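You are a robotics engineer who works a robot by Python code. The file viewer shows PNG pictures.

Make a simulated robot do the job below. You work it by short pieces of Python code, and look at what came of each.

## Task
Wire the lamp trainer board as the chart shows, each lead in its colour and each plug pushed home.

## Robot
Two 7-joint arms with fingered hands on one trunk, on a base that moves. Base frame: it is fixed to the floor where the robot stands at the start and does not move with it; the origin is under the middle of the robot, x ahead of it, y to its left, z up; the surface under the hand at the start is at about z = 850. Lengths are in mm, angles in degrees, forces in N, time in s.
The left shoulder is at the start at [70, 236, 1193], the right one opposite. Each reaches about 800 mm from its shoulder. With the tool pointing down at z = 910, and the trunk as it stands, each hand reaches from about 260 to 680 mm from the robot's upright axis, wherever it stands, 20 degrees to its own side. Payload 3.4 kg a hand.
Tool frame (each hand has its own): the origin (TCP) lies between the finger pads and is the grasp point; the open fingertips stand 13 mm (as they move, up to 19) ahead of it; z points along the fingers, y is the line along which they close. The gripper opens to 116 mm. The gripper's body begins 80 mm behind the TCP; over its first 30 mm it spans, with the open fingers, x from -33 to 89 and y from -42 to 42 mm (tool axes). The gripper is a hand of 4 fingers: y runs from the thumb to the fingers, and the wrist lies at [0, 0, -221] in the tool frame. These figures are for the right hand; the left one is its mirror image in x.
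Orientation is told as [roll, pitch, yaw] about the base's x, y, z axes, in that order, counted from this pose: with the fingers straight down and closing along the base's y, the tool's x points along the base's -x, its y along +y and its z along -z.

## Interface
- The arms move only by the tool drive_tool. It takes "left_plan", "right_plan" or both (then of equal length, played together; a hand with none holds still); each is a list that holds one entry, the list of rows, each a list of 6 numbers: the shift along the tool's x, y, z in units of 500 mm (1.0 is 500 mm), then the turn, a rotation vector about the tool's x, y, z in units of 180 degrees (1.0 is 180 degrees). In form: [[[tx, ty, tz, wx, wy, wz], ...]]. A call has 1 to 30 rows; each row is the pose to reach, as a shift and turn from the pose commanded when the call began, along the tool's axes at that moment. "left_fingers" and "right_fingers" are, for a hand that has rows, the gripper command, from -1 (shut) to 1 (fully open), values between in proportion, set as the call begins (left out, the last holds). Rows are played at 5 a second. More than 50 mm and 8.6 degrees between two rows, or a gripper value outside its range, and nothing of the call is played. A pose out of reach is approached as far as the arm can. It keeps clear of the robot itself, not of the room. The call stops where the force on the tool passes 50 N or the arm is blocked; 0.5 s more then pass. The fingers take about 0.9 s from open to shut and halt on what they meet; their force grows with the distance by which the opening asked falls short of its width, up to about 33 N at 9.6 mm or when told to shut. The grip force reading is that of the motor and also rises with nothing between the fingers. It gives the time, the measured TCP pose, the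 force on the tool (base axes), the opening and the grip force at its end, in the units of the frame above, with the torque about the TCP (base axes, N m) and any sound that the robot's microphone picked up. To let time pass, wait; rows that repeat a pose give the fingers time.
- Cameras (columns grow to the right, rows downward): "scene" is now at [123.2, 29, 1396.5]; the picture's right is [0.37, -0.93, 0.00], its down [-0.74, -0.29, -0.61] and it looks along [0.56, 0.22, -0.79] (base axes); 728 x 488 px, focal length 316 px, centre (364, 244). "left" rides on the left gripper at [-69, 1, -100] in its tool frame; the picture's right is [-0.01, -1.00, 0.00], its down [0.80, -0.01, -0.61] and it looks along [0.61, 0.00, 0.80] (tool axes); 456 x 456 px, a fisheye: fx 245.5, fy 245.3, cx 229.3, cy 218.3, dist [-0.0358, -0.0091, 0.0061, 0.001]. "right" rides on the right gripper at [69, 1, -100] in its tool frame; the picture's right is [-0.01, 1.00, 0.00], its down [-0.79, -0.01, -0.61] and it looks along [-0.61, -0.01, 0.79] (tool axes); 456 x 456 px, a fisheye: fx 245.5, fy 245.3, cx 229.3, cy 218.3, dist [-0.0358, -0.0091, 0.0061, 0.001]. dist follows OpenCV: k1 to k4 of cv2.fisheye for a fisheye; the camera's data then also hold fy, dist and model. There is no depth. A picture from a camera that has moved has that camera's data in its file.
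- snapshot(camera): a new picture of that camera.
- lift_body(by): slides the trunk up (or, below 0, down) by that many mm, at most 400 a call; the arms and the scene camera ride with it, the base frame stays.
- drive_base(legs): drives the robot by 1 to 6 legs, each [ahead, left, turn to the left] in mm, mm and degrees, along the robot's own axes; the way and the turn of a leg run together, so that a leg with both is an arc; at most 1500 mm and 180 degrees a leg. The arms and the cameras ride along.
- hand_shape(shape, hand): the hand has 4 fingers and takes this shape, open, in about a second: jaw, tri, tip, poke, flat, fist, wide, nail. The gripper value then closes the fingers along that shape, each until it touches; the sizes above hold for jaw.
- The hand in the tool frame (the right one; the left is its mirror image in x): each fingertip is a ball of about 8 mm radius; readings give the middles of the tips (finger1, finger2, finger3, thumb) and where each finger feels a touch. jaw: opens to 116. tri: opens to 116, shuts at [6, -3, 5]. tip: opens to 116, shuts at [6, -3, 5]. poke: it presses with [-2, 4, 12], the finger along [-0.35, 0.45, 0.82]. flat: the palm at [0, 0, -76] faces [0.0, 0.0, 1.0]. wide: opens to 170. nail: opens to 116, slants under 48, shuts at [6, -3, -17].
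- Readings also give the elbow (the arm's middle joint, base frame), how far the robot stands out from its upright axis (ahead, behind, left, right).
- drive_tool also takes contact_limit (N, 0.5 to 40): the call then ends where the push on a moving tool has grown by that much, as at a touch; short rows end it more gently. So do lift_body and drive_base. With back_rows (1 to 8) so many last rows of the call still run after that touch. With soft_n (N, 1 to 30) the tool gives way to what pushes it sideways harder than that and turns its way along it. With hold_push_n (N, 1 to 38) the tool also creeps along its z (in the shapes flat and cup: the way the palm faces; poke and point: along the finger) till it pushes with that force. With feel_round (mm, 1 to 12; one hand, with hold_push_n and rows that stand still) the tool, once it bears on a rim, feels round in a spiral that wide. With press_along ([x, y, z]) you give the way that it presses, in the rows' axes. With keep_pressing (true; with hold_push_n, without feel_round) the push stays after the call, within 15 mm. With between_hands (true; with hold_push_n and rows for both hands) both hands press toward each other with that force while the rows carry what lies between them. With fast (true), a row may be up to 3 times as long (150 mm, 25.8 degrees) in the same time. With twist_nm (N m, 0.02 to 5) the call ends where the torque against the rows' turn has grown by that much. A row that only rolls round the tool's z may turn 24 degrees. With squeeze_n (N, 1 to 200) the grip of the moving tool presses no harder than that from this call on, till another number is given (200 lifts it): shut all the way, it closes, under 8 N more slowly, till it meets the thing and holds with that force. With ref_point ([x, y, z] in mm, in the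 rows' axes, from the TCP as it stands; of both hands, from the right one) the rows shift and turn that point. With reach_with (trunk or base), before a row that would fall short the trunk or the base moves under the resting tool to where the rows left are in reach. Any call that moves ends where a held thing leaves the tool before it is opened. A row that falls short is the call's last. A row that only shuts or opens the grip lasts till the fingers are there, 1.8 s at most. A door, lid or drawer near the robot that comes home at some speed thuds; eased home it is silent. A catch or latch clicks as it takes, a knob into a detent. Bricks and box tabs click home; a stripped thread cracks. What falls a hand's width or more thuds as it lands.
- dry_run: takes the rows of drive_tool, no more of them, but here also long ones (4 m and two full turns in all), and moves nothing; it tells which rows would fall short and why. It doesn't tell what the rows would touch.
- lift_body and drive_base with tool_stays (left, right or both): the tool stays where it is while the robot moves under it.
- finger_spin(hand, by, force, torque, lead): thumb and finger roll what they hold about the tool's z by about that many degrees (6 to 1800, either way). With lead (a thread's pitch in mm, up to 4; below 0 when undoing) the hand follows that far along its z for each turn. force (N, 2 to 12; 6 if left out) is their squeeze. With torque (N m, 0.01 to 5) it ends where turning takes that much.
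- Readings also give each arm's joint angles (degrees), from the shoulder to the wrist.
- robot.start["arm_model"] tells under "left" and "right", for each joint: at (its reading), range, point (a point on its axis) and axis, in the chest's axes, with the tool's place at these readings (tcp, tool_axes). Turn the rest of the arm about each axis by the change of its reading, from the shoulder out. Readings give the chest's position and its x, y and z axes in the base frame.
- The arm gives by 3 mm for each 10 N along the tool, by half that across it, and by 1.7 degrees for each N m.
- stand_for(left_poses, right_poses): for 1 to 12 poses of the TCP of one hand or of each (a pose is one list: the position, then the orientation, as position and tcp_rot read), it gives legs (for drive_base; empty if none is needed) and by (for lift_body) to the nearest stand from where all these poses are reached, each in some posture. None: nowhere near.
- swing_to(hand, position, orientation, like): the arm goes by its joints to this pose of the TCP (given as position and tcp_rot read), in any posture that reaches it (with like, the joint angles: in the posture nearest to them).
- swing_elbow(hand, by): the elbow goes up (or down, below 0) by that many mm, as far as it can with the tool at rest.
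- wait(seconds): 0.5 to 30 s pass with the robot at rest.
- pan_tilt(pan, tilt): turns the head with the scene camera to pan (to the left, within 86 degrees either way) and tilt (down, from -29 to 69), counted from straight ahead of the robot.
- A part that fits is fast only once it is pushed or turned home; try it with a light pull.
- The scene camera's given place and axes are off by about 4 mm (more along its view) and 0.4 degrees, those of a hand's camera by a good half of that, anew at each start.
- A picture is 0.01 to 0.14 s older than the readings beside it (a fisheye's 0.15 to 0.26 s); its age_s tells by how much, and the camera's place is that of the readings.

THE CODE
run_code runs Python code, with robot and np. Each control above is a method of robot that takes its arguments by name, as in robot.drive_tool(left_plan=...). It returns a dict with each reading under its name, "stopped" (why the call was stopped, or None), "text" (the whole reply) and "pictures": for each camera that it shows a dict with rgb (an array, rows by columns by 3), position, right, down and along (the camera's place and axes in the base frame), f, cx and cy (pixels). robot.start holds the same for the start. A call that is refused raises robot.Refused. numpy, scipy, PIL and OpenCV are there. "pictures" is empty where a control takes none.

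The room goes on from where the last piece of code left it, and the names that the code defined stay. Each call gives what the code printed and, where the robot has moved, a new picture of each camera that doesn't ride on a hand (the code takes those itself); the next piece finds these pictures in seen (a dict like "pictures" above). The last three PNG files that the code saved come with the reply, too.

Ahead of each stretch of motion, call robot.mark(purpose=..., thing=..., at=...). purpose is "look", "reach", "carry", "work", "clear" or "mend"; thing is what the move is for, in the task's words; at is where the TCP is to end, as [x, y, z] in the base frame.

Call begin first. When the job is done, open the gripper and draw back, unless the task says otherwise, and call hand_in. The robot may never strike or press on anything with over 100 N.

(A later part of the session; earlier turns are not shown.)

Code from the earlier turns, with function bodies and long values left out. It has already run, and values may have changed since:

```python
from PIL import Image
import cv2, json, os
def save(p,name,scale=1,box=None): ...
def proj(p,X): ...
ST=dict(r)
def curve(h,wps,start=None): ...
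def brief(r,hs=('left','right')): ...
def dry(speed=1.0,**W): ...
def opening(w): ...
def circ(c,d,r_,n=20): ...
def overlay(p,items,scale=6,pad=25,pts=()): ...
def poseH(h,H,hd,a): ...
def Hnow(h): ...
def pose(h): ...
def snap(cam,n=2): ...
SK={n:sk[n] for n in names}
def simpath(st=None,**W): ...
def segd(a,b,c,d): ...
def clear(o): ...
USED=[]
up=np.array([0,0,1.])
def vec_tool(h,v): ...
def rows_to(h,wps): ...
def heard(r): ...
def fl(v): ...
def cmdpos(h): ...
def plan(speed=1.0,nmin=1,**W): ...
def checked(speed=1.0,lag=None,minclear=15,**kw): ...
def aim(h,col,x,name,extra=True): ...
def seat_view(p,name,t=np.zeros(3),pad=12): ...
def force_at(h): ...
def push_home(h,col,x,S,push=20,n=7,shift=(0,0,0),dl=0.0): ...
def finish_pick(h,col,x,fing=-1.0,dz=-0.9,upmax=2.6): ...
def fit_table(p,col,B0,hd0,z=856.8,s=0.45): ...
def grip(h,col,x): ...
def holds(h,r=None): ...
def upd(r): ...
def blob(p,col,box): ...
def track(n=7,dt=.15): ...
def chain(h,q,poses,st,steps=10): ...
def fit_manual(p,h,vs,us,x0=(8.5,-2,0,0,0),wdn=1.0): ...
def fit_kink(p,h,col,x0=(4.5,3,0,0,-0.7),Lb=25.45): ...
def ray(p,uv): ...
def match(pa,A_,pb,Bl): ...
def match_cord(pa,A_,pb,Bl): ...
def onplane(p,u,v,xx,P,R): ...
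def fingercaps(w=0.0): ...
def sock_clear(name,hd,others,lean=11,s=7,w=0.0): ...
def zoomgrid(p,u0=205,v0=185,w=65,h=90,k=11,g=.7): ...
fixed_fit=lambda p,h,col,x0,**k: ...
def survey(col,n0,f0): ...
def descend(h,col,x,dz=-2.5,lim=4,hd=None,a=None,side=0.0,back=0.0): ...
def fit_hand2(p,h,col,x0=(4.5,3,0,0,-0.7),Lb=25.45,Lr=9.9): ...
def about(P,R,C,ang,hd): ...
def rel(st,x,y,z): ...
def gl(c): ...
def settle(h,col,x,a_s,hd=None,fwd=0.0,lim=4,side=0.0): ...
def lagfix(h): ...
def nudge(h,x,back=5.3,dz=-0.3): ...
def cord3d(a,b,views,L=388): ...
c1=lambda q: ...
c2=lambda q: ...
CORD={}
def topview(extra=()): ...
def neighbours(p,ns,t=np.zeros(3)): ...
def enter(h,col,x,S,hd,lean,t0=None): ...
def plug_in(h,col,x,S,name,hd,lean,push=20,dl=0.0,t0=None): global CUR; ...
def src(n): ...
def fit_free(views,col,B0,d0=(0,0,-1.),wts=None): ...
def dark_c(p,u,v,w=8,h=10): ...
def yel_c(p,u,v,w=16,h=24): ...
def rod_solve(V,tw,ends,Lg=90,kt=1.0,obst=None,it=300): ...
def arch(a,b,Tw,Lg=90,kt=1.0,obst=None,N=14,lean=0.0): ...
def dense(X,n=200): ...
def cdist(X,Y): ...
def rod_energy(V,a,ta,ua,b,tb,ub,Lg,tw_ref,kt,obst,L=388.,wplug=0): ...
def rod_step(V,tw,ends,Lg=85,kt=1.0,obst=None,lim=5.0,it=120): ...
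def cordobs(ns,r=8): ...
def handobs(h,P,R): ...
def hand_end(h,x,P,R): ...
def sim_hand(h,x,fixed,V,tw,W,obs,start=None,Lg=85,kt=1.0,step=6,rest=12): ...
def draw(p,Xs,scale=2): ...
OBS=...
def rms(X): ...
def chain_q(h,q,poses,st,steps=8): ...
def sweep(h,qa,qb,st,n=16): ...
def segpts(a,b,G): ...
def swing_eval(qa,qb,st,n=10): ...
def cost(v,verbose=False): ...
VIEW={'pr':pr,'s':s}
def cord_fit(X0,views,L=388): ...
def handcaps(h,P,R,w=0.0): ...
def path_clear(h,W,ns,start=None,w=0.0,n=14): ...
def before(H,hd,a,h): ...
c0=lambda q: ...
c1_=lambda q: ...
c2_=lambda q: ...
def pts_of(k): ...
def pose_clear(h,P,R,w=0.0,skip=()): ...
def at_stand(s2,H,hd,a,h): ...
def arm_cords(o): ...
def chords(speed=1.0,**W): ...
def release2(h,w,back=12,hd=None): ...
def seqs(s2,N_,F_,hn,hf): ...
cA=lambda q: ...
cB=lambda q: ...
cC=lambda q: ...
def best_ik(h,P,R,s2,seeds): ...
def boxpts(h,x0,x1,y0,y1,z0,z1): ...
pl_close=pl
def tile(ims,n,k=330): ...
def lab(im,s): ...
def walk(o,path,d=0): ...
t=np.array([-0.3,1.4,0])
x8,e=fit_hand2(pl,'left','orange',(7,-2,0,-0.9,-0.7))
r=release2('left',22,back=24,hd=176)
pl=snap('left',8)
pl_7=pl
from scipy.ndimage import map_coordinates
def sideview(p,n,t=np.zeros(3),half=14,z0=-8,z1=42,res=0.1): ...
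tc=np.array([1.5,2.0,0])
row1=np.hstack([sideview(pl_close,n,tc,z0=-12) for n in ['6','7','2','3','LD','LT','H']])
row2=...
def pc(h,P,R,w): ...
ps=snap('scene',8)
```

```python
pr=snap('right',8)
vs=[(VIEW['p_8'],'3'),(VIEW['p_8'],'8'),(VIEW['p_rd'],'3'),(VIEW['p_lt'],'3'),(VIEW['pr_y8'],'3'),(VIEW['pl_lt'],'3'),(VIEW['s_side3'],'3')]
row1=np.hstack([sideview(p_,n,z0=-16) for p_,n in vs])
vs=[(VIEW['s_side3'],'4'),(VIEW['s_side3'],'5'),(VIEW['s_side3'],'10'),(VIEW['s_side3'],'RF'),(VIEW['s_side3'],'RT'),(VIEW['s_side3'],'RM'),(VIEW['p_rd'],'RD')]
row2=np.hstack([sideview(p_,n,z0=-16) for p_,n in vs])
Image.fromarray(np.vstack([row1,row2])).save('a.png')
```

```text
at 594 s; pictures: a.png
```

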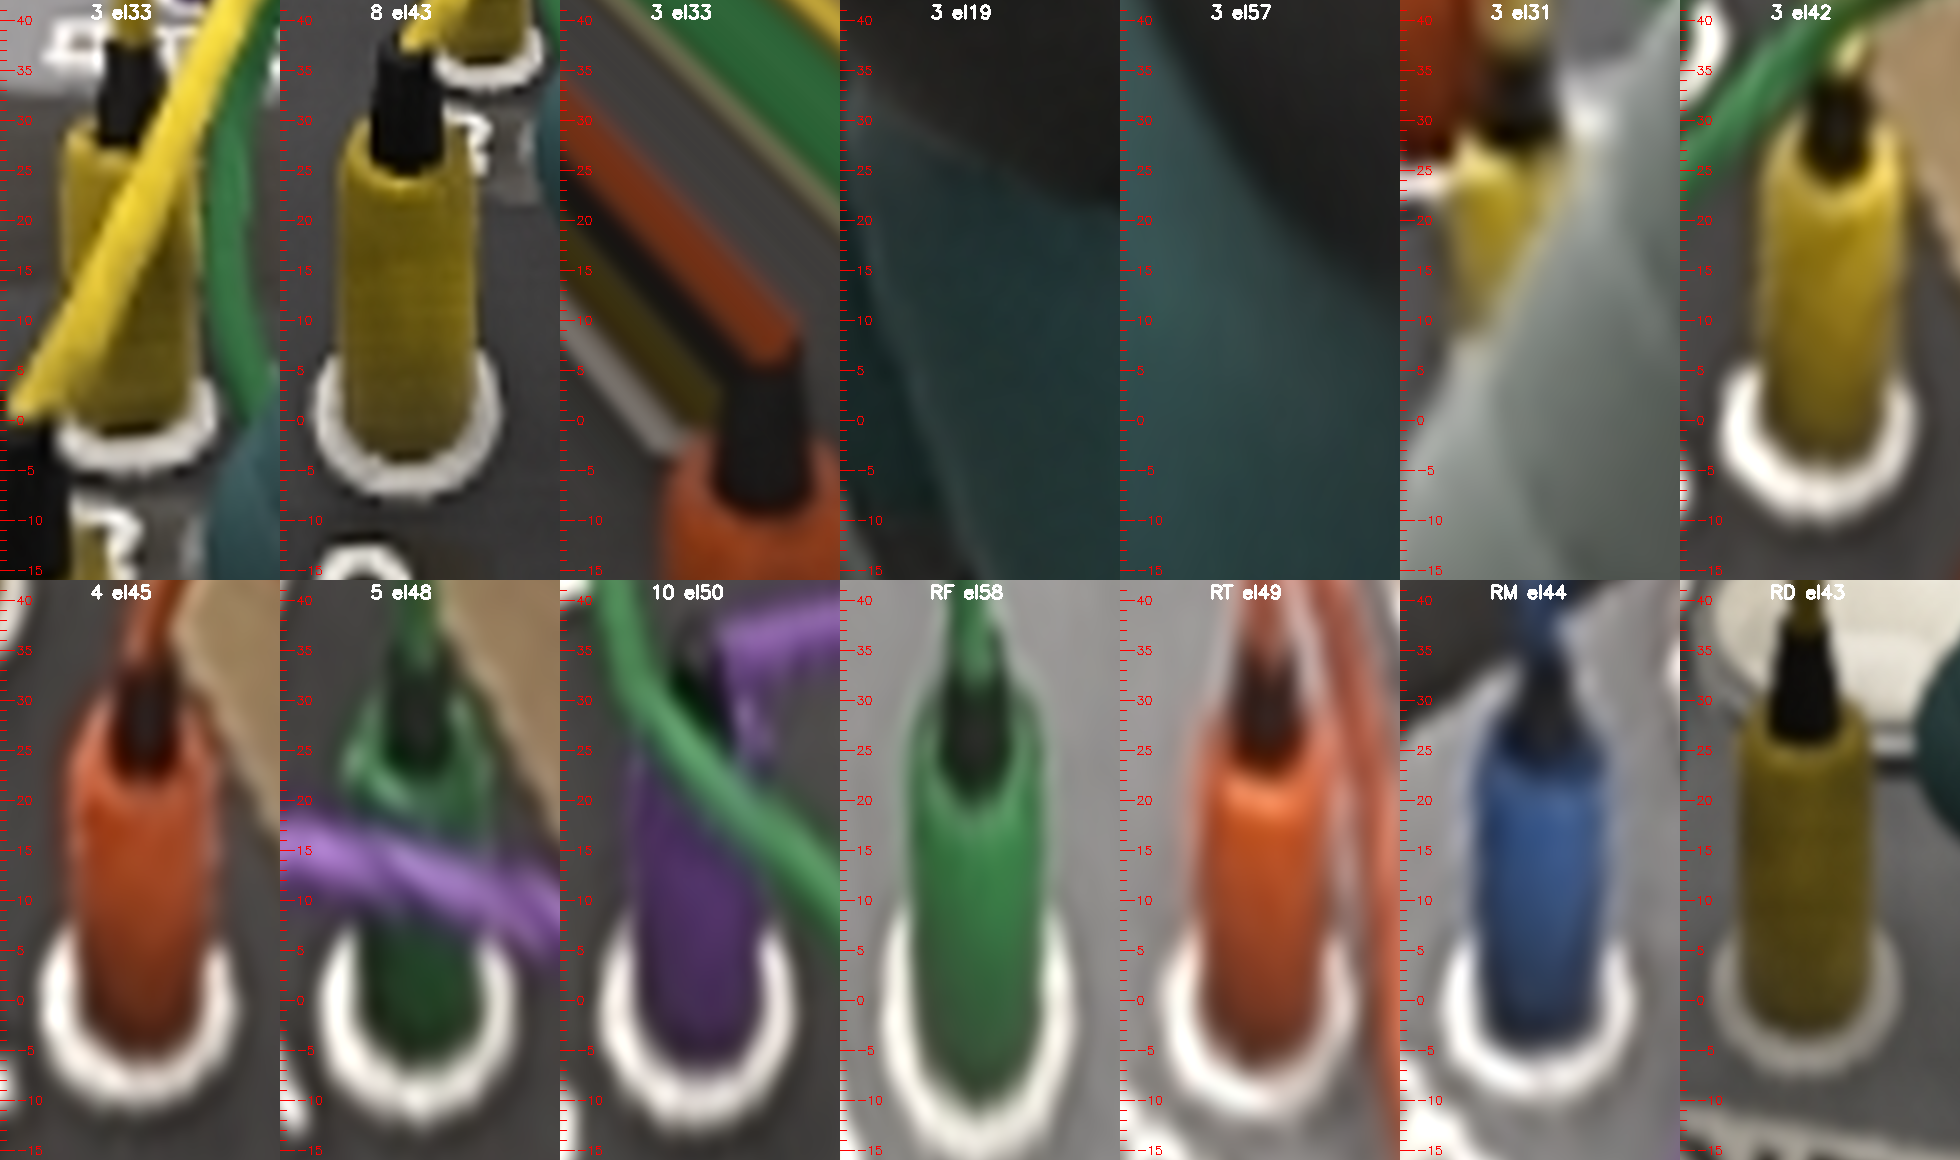

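```python
def caps2(h,P,R,c):
    sx=1 if h=='right' else -1; M=lambda q:P+R@(np.array(q,float)*[sx,1,1]); w=c-11.5; C=[]
    pts=[(c,4.3),(22+w*.8,-10),(40+w*.5,-32),(28,-76)]
    for sg in (1,-1):
        for xx in (19,-19):
            for a,b,r_ in zip(pts[:-1],pts[1:],(8.3,9.3,11)): C.append((M([xx,sg*a[0],a[1]]),M([xx,sg*b[0],b[1]]),r_))
    return C+handcaps(h,P,R)[12:]
DC={k:dense(CORD[k],150) for k in ('y8','g5','y3','o7','g2','b1','o4')}
def pc2(P,R,c,h='left'):
    C=caps2(h,P,R,c); o={k:min(segpts(a,b,X)-r_-2.3 for a,b,r_ in C) for k,X in DC.items()}
    for n in ('2','4','8'): o[n]=min(min(segd(a,b,SK[n],SK[n]+[0,0,21])-7,segd(a,b,SK[n],SK[n]+[0,0,33])-3.5)-r_ for a,b,r_ in C)
    return o
H3=SK['3']+[0.6,0.8,33]
res=[]
for hd_ in range(185,226,5):
    for ln in (-18,-12,-6,0):
        o=pc2(*poseH('left',H3,hd_,-ln),15.5); o2=pc2(*poseH('left',H3+[0,0,14],hd_,-ln),15.5); o3=pc2(*poseH('left',H3+[0,0,28],hd_,-ln),15.5)
        m={k:min(o[k],o2[k],o3[k]) for k in o}
        res.append((min(v for k,v in m.items() if k not in('y3','y8')),hd_,ln,{k:round(v) for k,v in m.items() if v<8}))
for r_ in sorted(res,key=lambda a:-a[0])[:12]: print(round(r_[0],1),r_[1:])
```

```text
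1.0 (205, 0, {'y8': -7, 'g5': 1, 'y3': -2, 'o7': 2, '8': 5})
0.0 (210, -6, {'y8': -4, 'g5': 0, 'y3': -3, 'o7': 2})
0.0 (205, -6, {'y8': -4, 'g5': 3, 'y3': -2, 'o7': 0, '8': 7})
-1.4 (210, 0, {'y8': -7, 'g5': -1, 'y3': -3, 'o7': 4, '8': 6})
-1.7 (200, -6, {'y8': -2, 'g5': 1, 'y3': -1, 'o7': -2, 'g2': 6, '8': 7})
-2.2 (205, -12, {'y8': 0, 'g5': 0, 'y3': -2, 'o7': -2, 'g2': 4})
-2.4 (200, 0, {'y8': -5, 'g5': -2, 'y3': -1, 'o7': 0, '8': 5})
-2.7 (195, -6, {'y8': 0, 'g5': -2, 'y3': 0, 'o7': -3, 'g2': 3, '8': 7})
-3.2 (200, -12, {'y8': 1, 'g5': 3, 'y3': -1, 'o7': -3, 'g2': 2})
-3.2 (190, -12, {'y8': 1, 'g5': -2, 'y3': 1, 'o7': -3, 'g2': -3})
-3.3 (195, -12, {'y8': 1, 'g5': 1, 'y3': 0, 'o7': -3, 'g2': -1})
-3.8 (205, -18, {'y8': 1, 'g5': -4, 'y3': -7, 'o7': -4, 'g2': -1})
at 594 s; pictures: none, as the robot has not moved
```

```python
def pclear(W,c,n=24,start=None):
    at,_=curve('left',W,start); P,R=at(np.linspace(0,1,n)); os_=[pc2(p_,r_,c) for p_,r_ in zip(P,R)]
    for k in os_[0]:
        v=[round(o[k]) for o in os_]
        if min(v)<12: print(k,v)
HD3,LN3=204,9
W3=[poseH('left',(436,660,975),184,-7),poseH('left',(465,620,988),200,5),poseH('left',(503,616,975),HD3,LN3),poseH('left',H3+[-1,-1,20],HD3,LN3)]
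pclear(W3+[poseH('left',H3,HD3,LN3)],16)
o=simpath(left=W3+[poseH('left',H3,HD3,LN3)]); clear(o); dry(left=W3+[poseH('left',H3,HD3,LN3)]); print([int(a[2]) for a in o['left']])
Gk=np.vstack([dense(X,100) for X in CORD.values()])
print('forearm',[round(segpts(x[3][2][3],x[3][2][5],Gk)-50) for x in o['left']])
P,R=poseH('left',H3,HD3,LN3); print({k:round(min(segpts(a,b,dense(X,100))-r_-2.3 for a,b,r_ in handcaps('left',P,R)[12:])) for k,X in CORD.items()})
```

```text
y8 [27, 29, 30, 33, 36, 38, 39, 39, 40, 41, 42, 43, 45, 46, 45, 45, 44, 43, 42, 39, 30, 21, 9, -1]
g5 [54, 56, 56, 58, 59, 60, 60, 59, 58, 56, 54, 52, 49, 46, 43, 39, 32, 21, 11, 1, -3, 2, 4, 3]
y3 [77, 77, 77, 78, 78, 78, 78, 77, 75, 73, 70, 68, 65, 61, 57, 53, 46, 36, 25, 15, 6, 1, 3, 3]
o7 [16, 17, 19, 21, 24, 26, 28, 30, 32, 33, 35, 36, 38, 39, 39, 38, 35, 30, 23, 15, 6, 0, 2, 4]
g2 [71, 73, 75, 76, 77, 77, 77, 77, 75, 73, 71, 69, 66, 63, 59, 56, 49, 40, 30, 22, 14, 8, 6, 6]
8 [26, 28, 29, 32, 35, 37, 38, 39, 40, 41, 42, 43, 45, 46, 45, 44, 44, 44, 43, 39, 31, 23, 14, 8]
left max err 0.0 min margin 9 end q [ 76. -14. -98.  68.  88. -81.  -8.] elbow [ 355.  873. 1216.]
clearance [203. 172. 140. 103.  60.  53.  63.]
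7 every row is in reach
left fingertips at the last pose, as now bent (base frame): [[488.0, 591.0, 938.0], [523.0, 605.0, 932.0], [507.0, 641.0, 932.0], [472.0, 627.0, 938.0]]
[27, 24, 20, 16, 11, 9, 9]
forearm [132, 139, 136, 127, 105, 76, 59]
{'g5': 41, 'g2': 11, 'b1': 30, 'p10': 96, 'y3': 20, 'o7': 14, 'o4': 68, 'y8': 85, 'b6': 113}
at 594 s; pictures: scene
```

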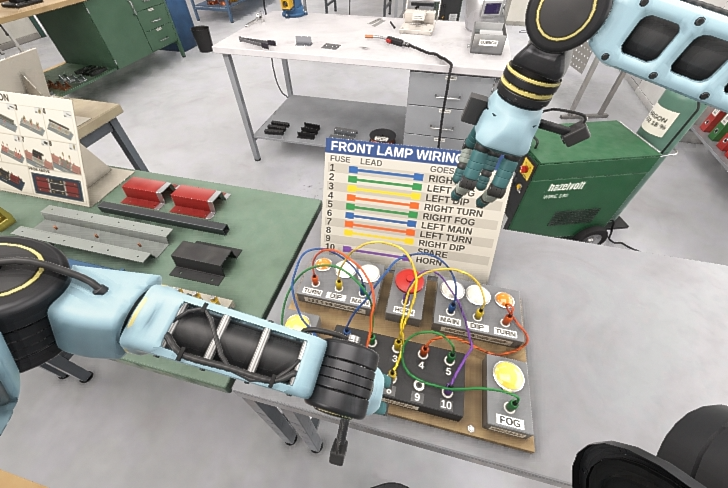

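```python
W3=[poseH('left',(436,660,975),184,-7),poseH('left',(465,622,990),200,5),poseH('left',(500,619,984),HD3,LN3),poseH('left',(511,620,972),HD3,LN3)]
pclear(W3+[poseH('left',H3+[-1,-1,18],HD3,LN3),poseH('left',H3,HD3,LN3)],16)
WR=[poseH('right',(560,400,1170),245,-12)]
o=simpath(left=W3,right=WR); clear(o)
robot.mark(purpose="mend", thing="yellow plug in fuse socket 3", at=fl(poseH('left',H3,HD3,LN3)[0]))
r=checked(speed=0.6,left=W3,right=WR,lf=opening(16),rf=1.0); print(heard(r),Hnow('left'),lagfix('left'))
pl=snap('left',6); pr=snap('right',6)
Image.fromarray(draw(pl,[CORD[k] for k in ('g5','y8','y3','o7','g2')]+[circ(SK['3'],up,9.6,30)],2)).save('h.png'); save(pr,'r.png',2)
```

```text
y8 [27, 29, 30, 33, 36, 38, 39, 40, 41, 42, 43, 45, 47, 48, 47, 47, 47, 48, 47, 42, 32, 21, 10, -1]
g5 [54, 55, 56, 58, 59, 60, 60, 59, 58, 57, 55, 53, 50, 47, 43, 39, 31, 21, 12, 5, 0, 2, 4, 3]
y3 [77, 77, 77, 77, 78, 78, 78, 77, 75, 73, 71, 68, 65, 61, 57, 52, 44, 33, 22, 12, 4, 1, 3, 3]
o7 [16, 17, 19, 21, 24, 26, 29, 30, 32, 34, 35, 37, 38, 38, 38, 37, 33, 28, 22, 13, 4, 0, 2, 4]
g2 [71, 73, 75, 76, 77, 77, 77, 77, 75, 73, 71, 68, 65, 62, 58, 54, 46, 35, 25, 17, 11, 8, 7, 6]
8 [26, 28, 29, 32, 35, 37, 39, 40, 41, 42, 43, 45, 46, 48, 47, 47, 46, 48, 47, 42, 33, 23, 14, 8]
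left max err 0.0 min margin 10 end q [ 80. -13. -96.  72.  91. -84.  -5.] elbow [ 359.  878. 1237.]
right max err 0.0 min margin 11 end q [ 113.  111.  -86.  133.  105. -103. -105.] elbow [ 329.  154. 1257.]
clearance [206. 179. 158. 139. 133. 142. 153.]
left [491.5, 613.0, 978.7] [0.0, -9.1, -156.1] F [0.3, -1.2, -0.4] w 16.2 g 0.1 q [82.0, -12.0, -98.0, 74.0, 93.0, -83.0, -4.0]
right [550.5, 383.5, 1171.3] [0.0, -12.1, 64.9] F [-0.2, 0.9, -0.3] w 116.3 g 0.0 q [131.0, 112.0, -100.0, 134.0, 103.0, -108.0, -104.0]
t 596.8 stopped None chest [123.3, 611.2, 1283.3] ["left joints allow a turn about the tool's z of: [160.0, -180.0]", "right joints allow a turn about the tool's z of: [270.0, -70.0]"]
[] [507.96 620.29 970.96] [-1.86 -0.03 -0.  ]
at 597 s; pictures: scene, h.png, r.png
```

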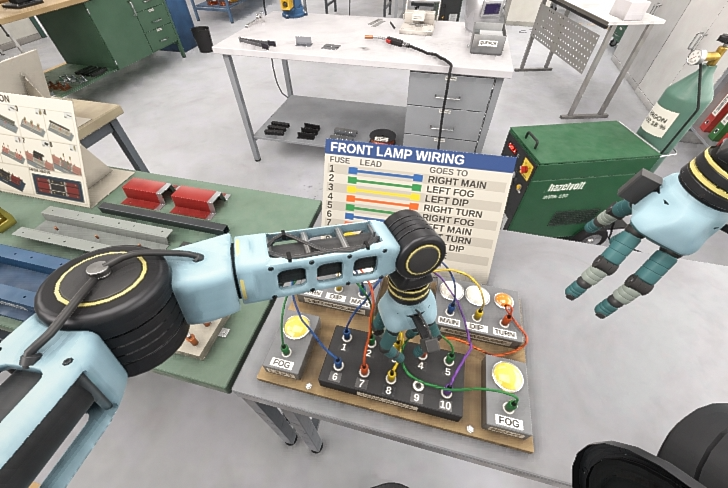

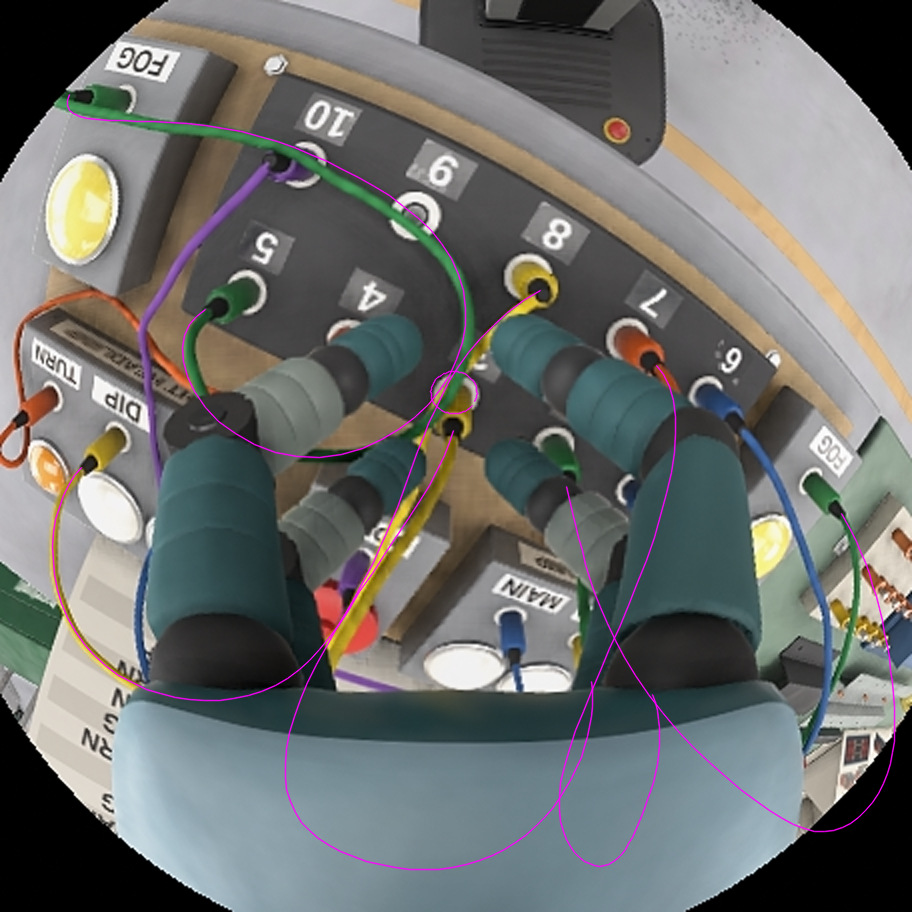

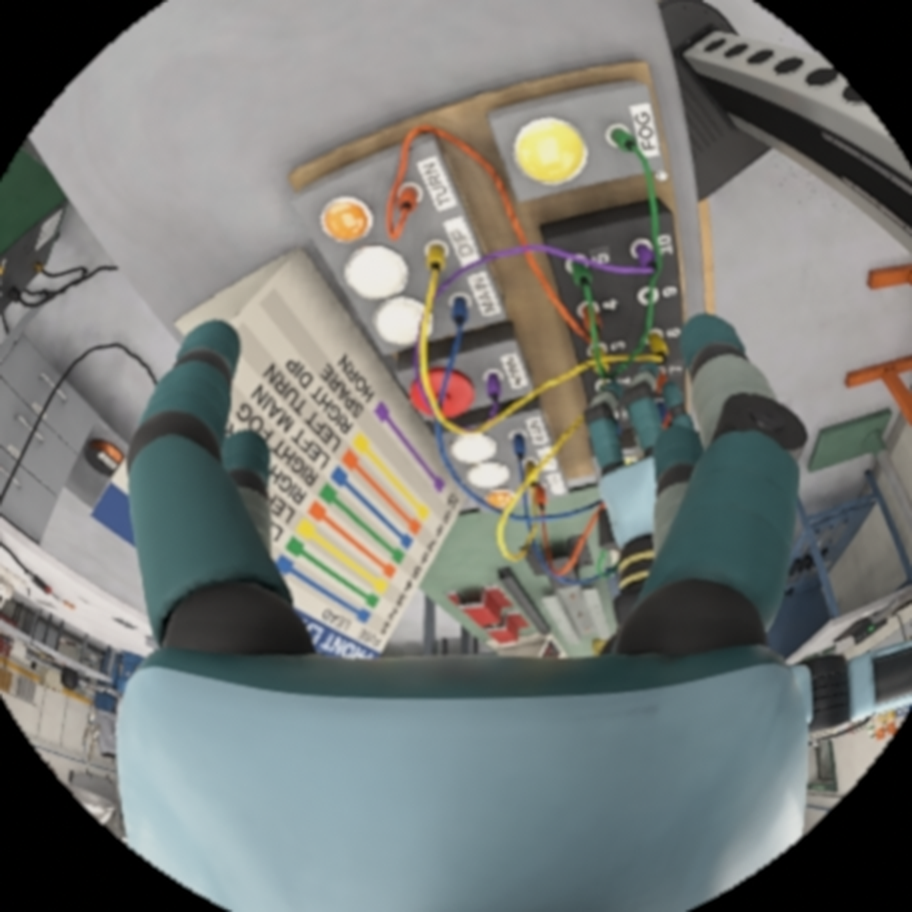

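```python
Image.fromarray(neighbours(pl,['8','7','5','3','2'])).resize((1900,380)).save('a.png')
print(SK['3'])
for a_,b_ in (((517,621,969),(517,623,950)),((520,621,970),(519,623,952)),((519,624,970),(518,624,952))):
    print(a_,b_); pclear([poseH('left',a_,HD3,LN3),poseH('left',b_,HD3,LN3),poseH('left',H3,HD3,LN3)],16,n=12)
save(pl,'h.png',8,(180,165,280,265))
```

```text
[514.6  622.84 900.01]
(517, 621, 969) (517, 623, 950)
y8 [34, 35, 35, 32, 28, 23, 19, 15, 11, 7, 3, -1]
g5 [0, 1, 3, 4, 4, 5, 5, 5, 5, 3, 3, 3]
y3 [8, 5, 2, 0, 0, 0, 1, 2, 3, 4, 4, 3]
o7 [8, 6, 4, 1, 0, 0, 0, 1, 2, 3, 3, 4]
g2 [15, 12, 9, 7, 6, 6, 6, 5, 5, 5, 6, 6]
8 [34, 35, 36, 34, 30, 26, 23, 19, 16, 13, 10, 8]
(520, 621, 970) (519, 623, 952)
y8 [34, 35, 35, 35, 30, 26, 21, 17, 12, 8, 3, -1]
g5 [0, 1, 4, 7, 6, 7, 7, 7, 4, 3, 2, 3]
y3 [8, 5, 2, -1, -1, -1, 1, 2, 3, 4, 4, 3]
o7 [8, 6, 4, 1, 0, -1, 0, 1, 2, 2, 3, 4]
g2 [15, 12, 8, 5, 5, 4, 4, 4, 4, 5, 5, 6]
8 [34, 36, 37, 37, 33, 29, 25, 21, 17, 14, 11, 8]
(519, 624, 970) (518, 624, 952)
y8 [34, 35, 35, 34, 30, 25, 21, 16, 12, 7, 3, -1]
g5 [0, 2, 5, 8, 7, 7, 6, 6, 5, 3, 3, 3]
y3 [8, 4, 0, -3, -3, -2, -1, 1, 2, 3, 4, 3]
o7 [8, 5, 2, -1, -2, -2, -1, 0, 1, 2, 3, 4]
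g2 [15, 11, 7, 4, 4, 4, 4, 4, 4, 5, 5, 6]
8 [34, 35, 36, 36, 32, 28, 24, 20, 17, 13, 10, 8]
at 597 s; pictures: a.png, h.png
```

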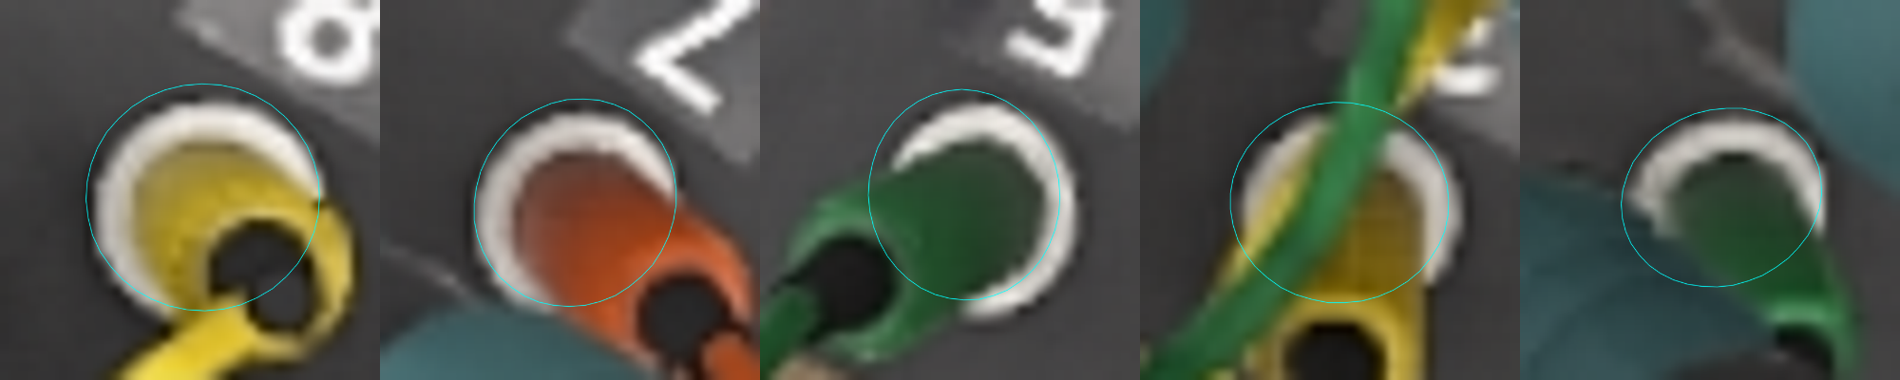

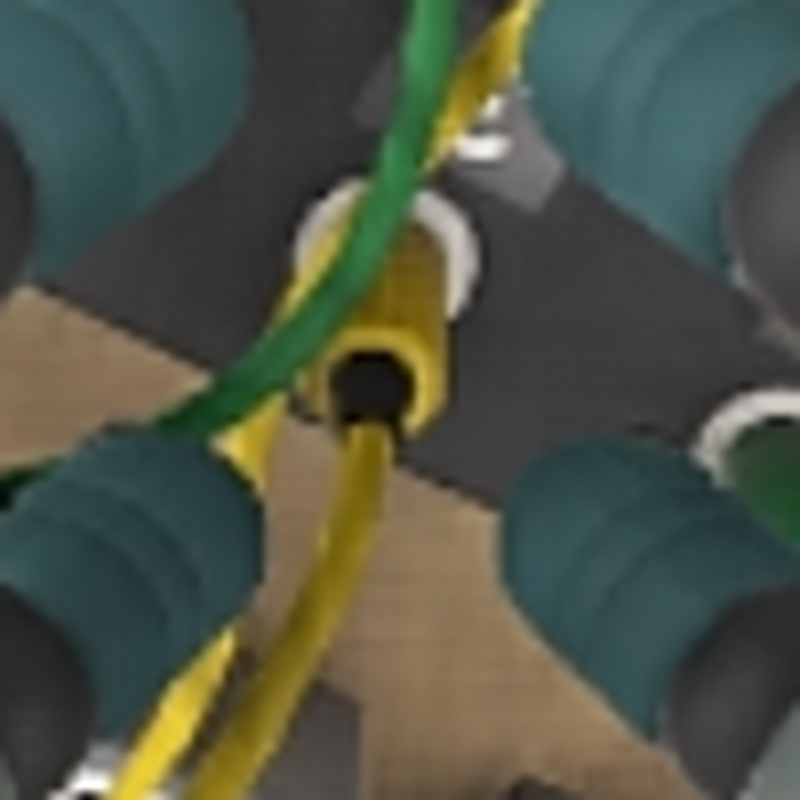

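```python
t=np.array([0.75,1.5,0]); H3=np.array([516.4,624.0,933.5]); lf_=0.8*lagfix('left')
W=[poseH('left',np.array(q)+lf_,HD3,LN3) for q in ((519,621.5,972),(520,623,962),(519.5,623.5,951),(517.5,624,941),H3)]
r=upd(robot.drive_tool(left_plan=rows_to('left',W),contact_limit=4)); brief(r,['left']); print(Hnow('left'),lagfix('left'))
pl=snap('left',6); save(pl,'h.png',2); 
d3=-np.array([.025,.03,1.])/np.linalg.norm([.025,.03,1.])
Image.fromarray(overlay(pl,[(SK['3']+t+[0.6,0.8,26.7],d3)],pad=25,pts=[circ(SK['3']+t,up,9.6,30)])).save('a.png')
```

```text
left [500.8, 615.9, 940.4] [0.1, -9.0, -156.1] F [-0.3, -0.1, 0.3] w 16.1 g 0.0 q [77.0, -14.0, -100.0, 68.0, 90.0, -80.0, -8.0]
t 599.2 stopped None chest [123.5, 611.2, 1283.3] ["left joints allow a turn about the tool's z of: [160.0, -180.0]"]
[517.27 623.19 932.69] [-0.42 -0.62 -0.  ]
at 599 s; pictures: scene, h.png, a.png
```

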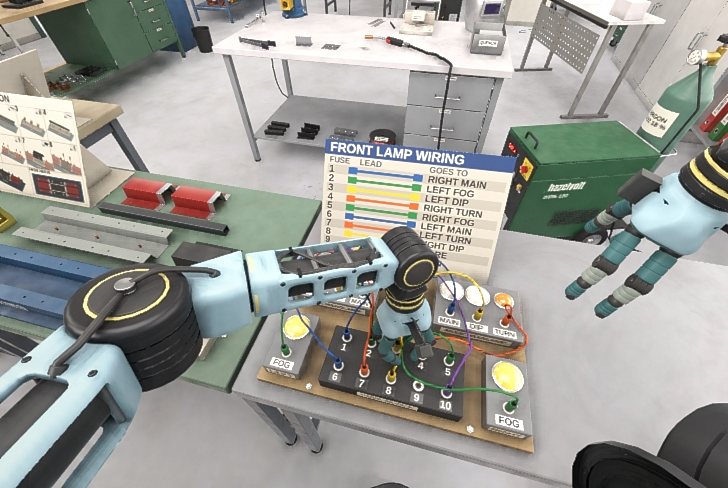

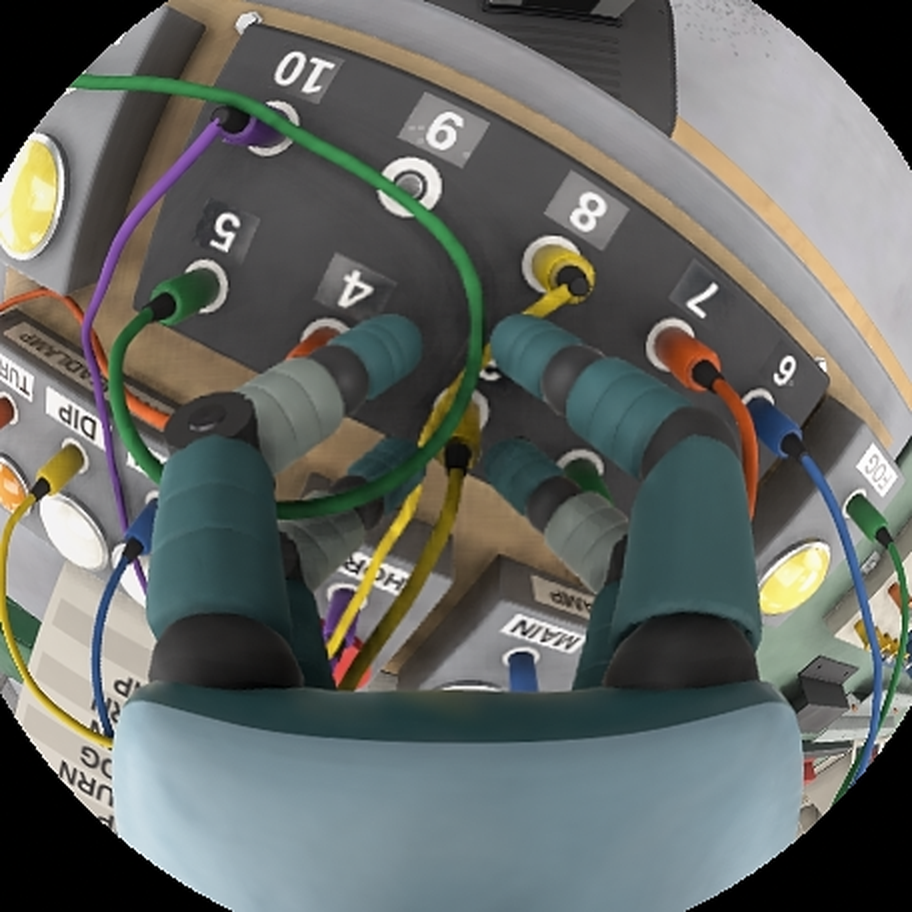

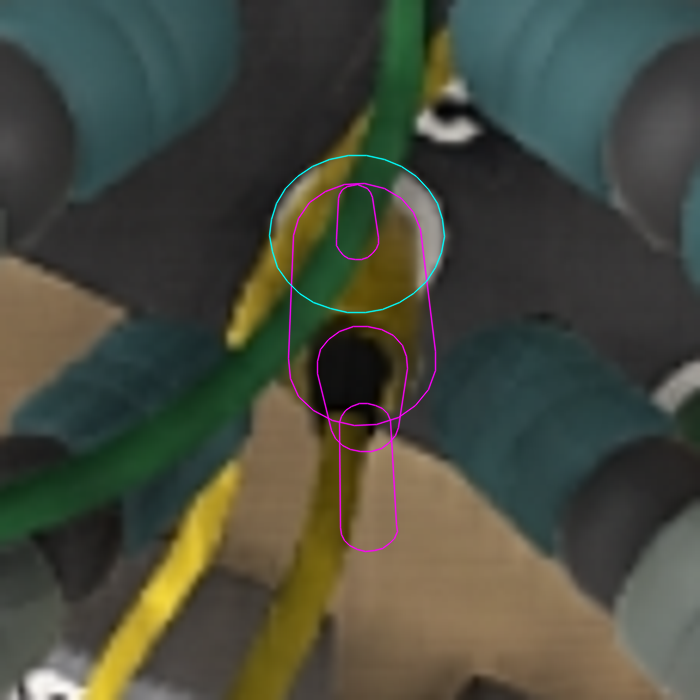

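```python
P,R=pose('left'); sh=np.array([-1.5,-0.7,0.0])
robot.mark(purpose="work", thing="yellow plug home in fuse socket 3", at=fl(P+sh-[0,0,2]))
r=upd(robot.drive_tool(left_plan=rows_to('left',[(P+sh,R)]*3),left_fingers=-1)); brief(r,['left']); print(heard(r),Hnow('left'),ST['left_fingertips'])
pl_b=snap('left',6); Image.fromarray(zoomgrid(pl_b,205,180,65,80)).save('b.png')
```

```text
left [498.6, 614.2, 939.6] [0.1, -9.0, -156.1] F [-0.3, -0.1, 0.7] w 0.0 g 2.8 q [77.0, -14.0, -100.0, 68.0, 90.0, -80.0, -8.0]
t 600.5 stopped None chest [123.4, 611.2, 1283.3] ['left_touch: [-, -, [21.4, -5.8, 8.5], -]', "left joints allow a turn about the tool's z of: [160.0, -180.0]"]
[] [515.07 621.49 931.89] [[-19.2, 9.6, 6.6], [18.3, 9.9, 5.1], [19.0, -11.6, 4.7], [-18.9, -3.8, 6.6]]
at 601 s; pictures: scene, b.png
```

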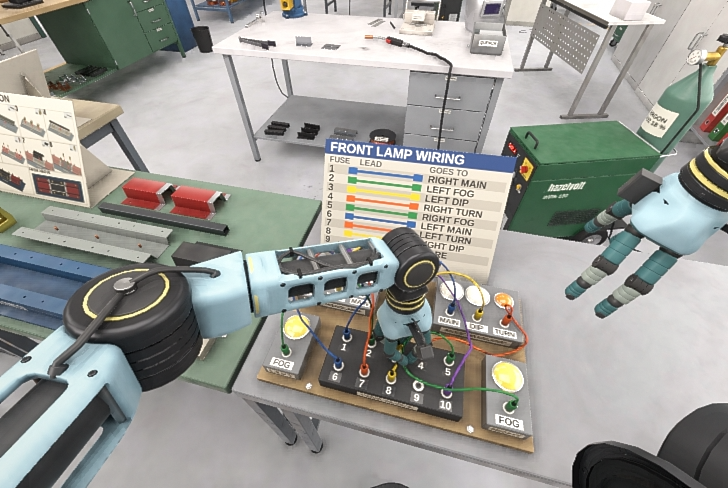

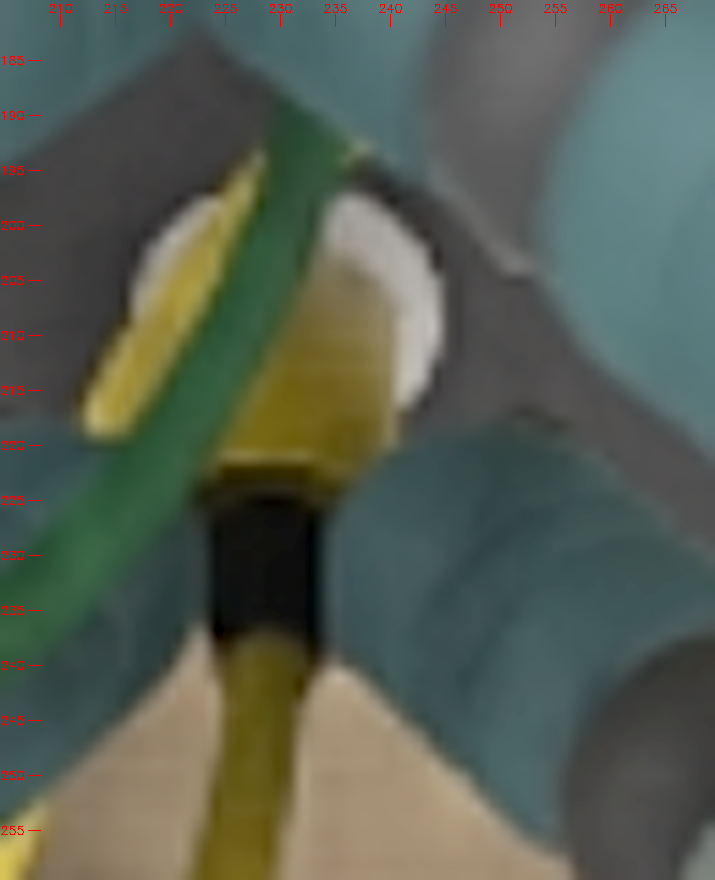

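```python
P,R=pose('left')
r=upd(robot.drive_tool(left_plan=[[[0]*6]*8],hold_push_n=20,press_along=vec_tool('left',[0,0,-1]))); brief(r,['left']); print(heard(r),Hnow('left'),ST['left_fingertips'],force_at('left'),ST.get('left_mean force'))
pl=snap('left',6); Image.fromarray(np.hstack([zoomgrid(pl_b,205,180,65,80),zoomgrid(pl,205,180,65,80)])).save('b.png')
```

```text
left [496.6, 613.0, 938.2] [0.1, -8.4, -156.1] F [-5.8, -0.5, 19.3] w 0.0 g 32.9 q [77.0, -14.0, -100.0, 68.0, 89.0, -80.0, -8.0]
t 604.5 stopped None chest [118.4, 611.6, 1284.3] ['left_touch: [-, [23.4, 4.2, 10.2], [23.3, -5.8, 10.2], -]', "left joints allow a turn about the tool's z of: [160.0, -180.0]"]
[] [513.15 620.32 930.68] [[-18.8, 7.8, 6.4], [19.2, 5.0, 2.6], [19.4, -6.6, 3.3], [-18.9, -0.9, 3.7]] push acts -2 mm from the pinch toward the free pair (Fz 19.3) [-4.11, -0.08, 16.23]
at 605 s; pictures: scene, b.png
```

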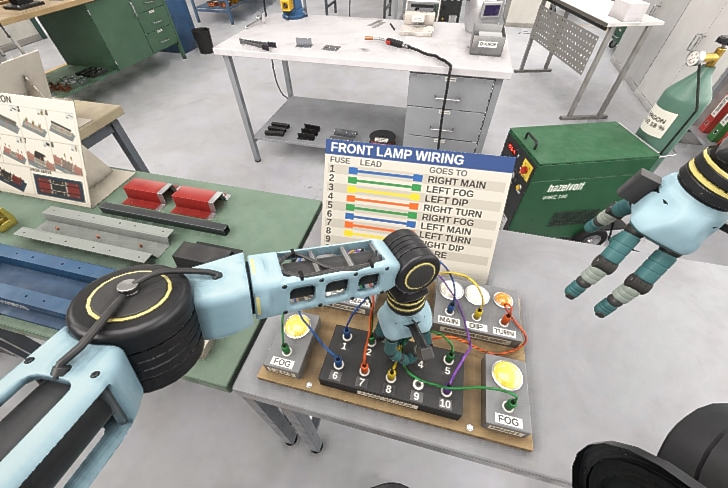

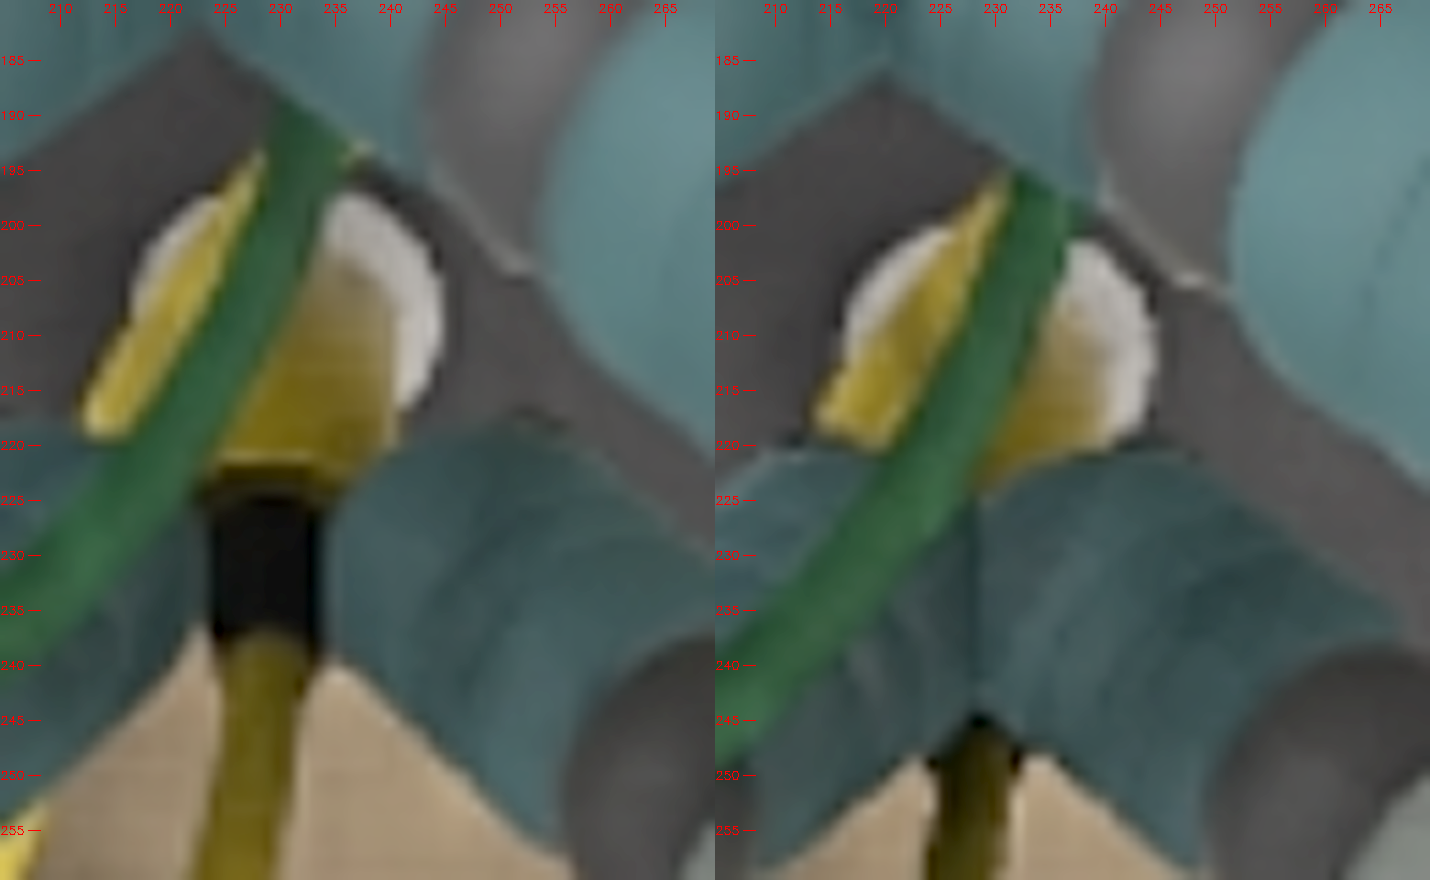

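```python
P,R=pose('left'); print(cmdpos('left')-P)
robot.mark(purpose="mend", thing="yellow plug in fuse socket 3", at=fl(poseH('left',(516.5,624,923),HD3,LN3)[0]))
r=upd(robot.drive_tool(left_plan=rows_to('left',[(P+[0,0,5],R),(P+[0,0,9],R),(P+[0,0,9],R),(P+[0,0,9],R)]),left_fingers=opening(16))); brief(r,['left']); print(heard(r),Hnow('left'),lagfix('left'))
pl=snap('left',6); Image.fromarray(np.hstack([zoomgrid(pl_b,205,180,65,80),zoomgrid(pl,205,180,65,80)])).save('b.png'); save(pl,'h.png',2)
Image.fromarray(overlay(pl,[(SK['3']+t+[0.6,0.8,26.7],d3)],pad=25,pts=[circ(SK['3']+t,up,9.6,30)])).save('a.png')
```

```text
[ 2.34  1.2  -7.31]
left [498.7, 614.5, 939.4] [0.0, -9.0, -156.1] F [0.1, -0.8, -0.2] w 17.6 g 0.1 q [77.0, -14.0, -100.0, 68.0, 90.0, -80.0, -8.0]
t 608.2 stopped None chest [123.3, 611.5, 1284.1] ["left joints allow a turn about the tool's z of: [160.0, -180.0]"]
[] [515.17 621.8  931.69] [-0.22 -0.68 -0.  ]
at 608 s; pictures: scene, b.png, h.png, a.png
```

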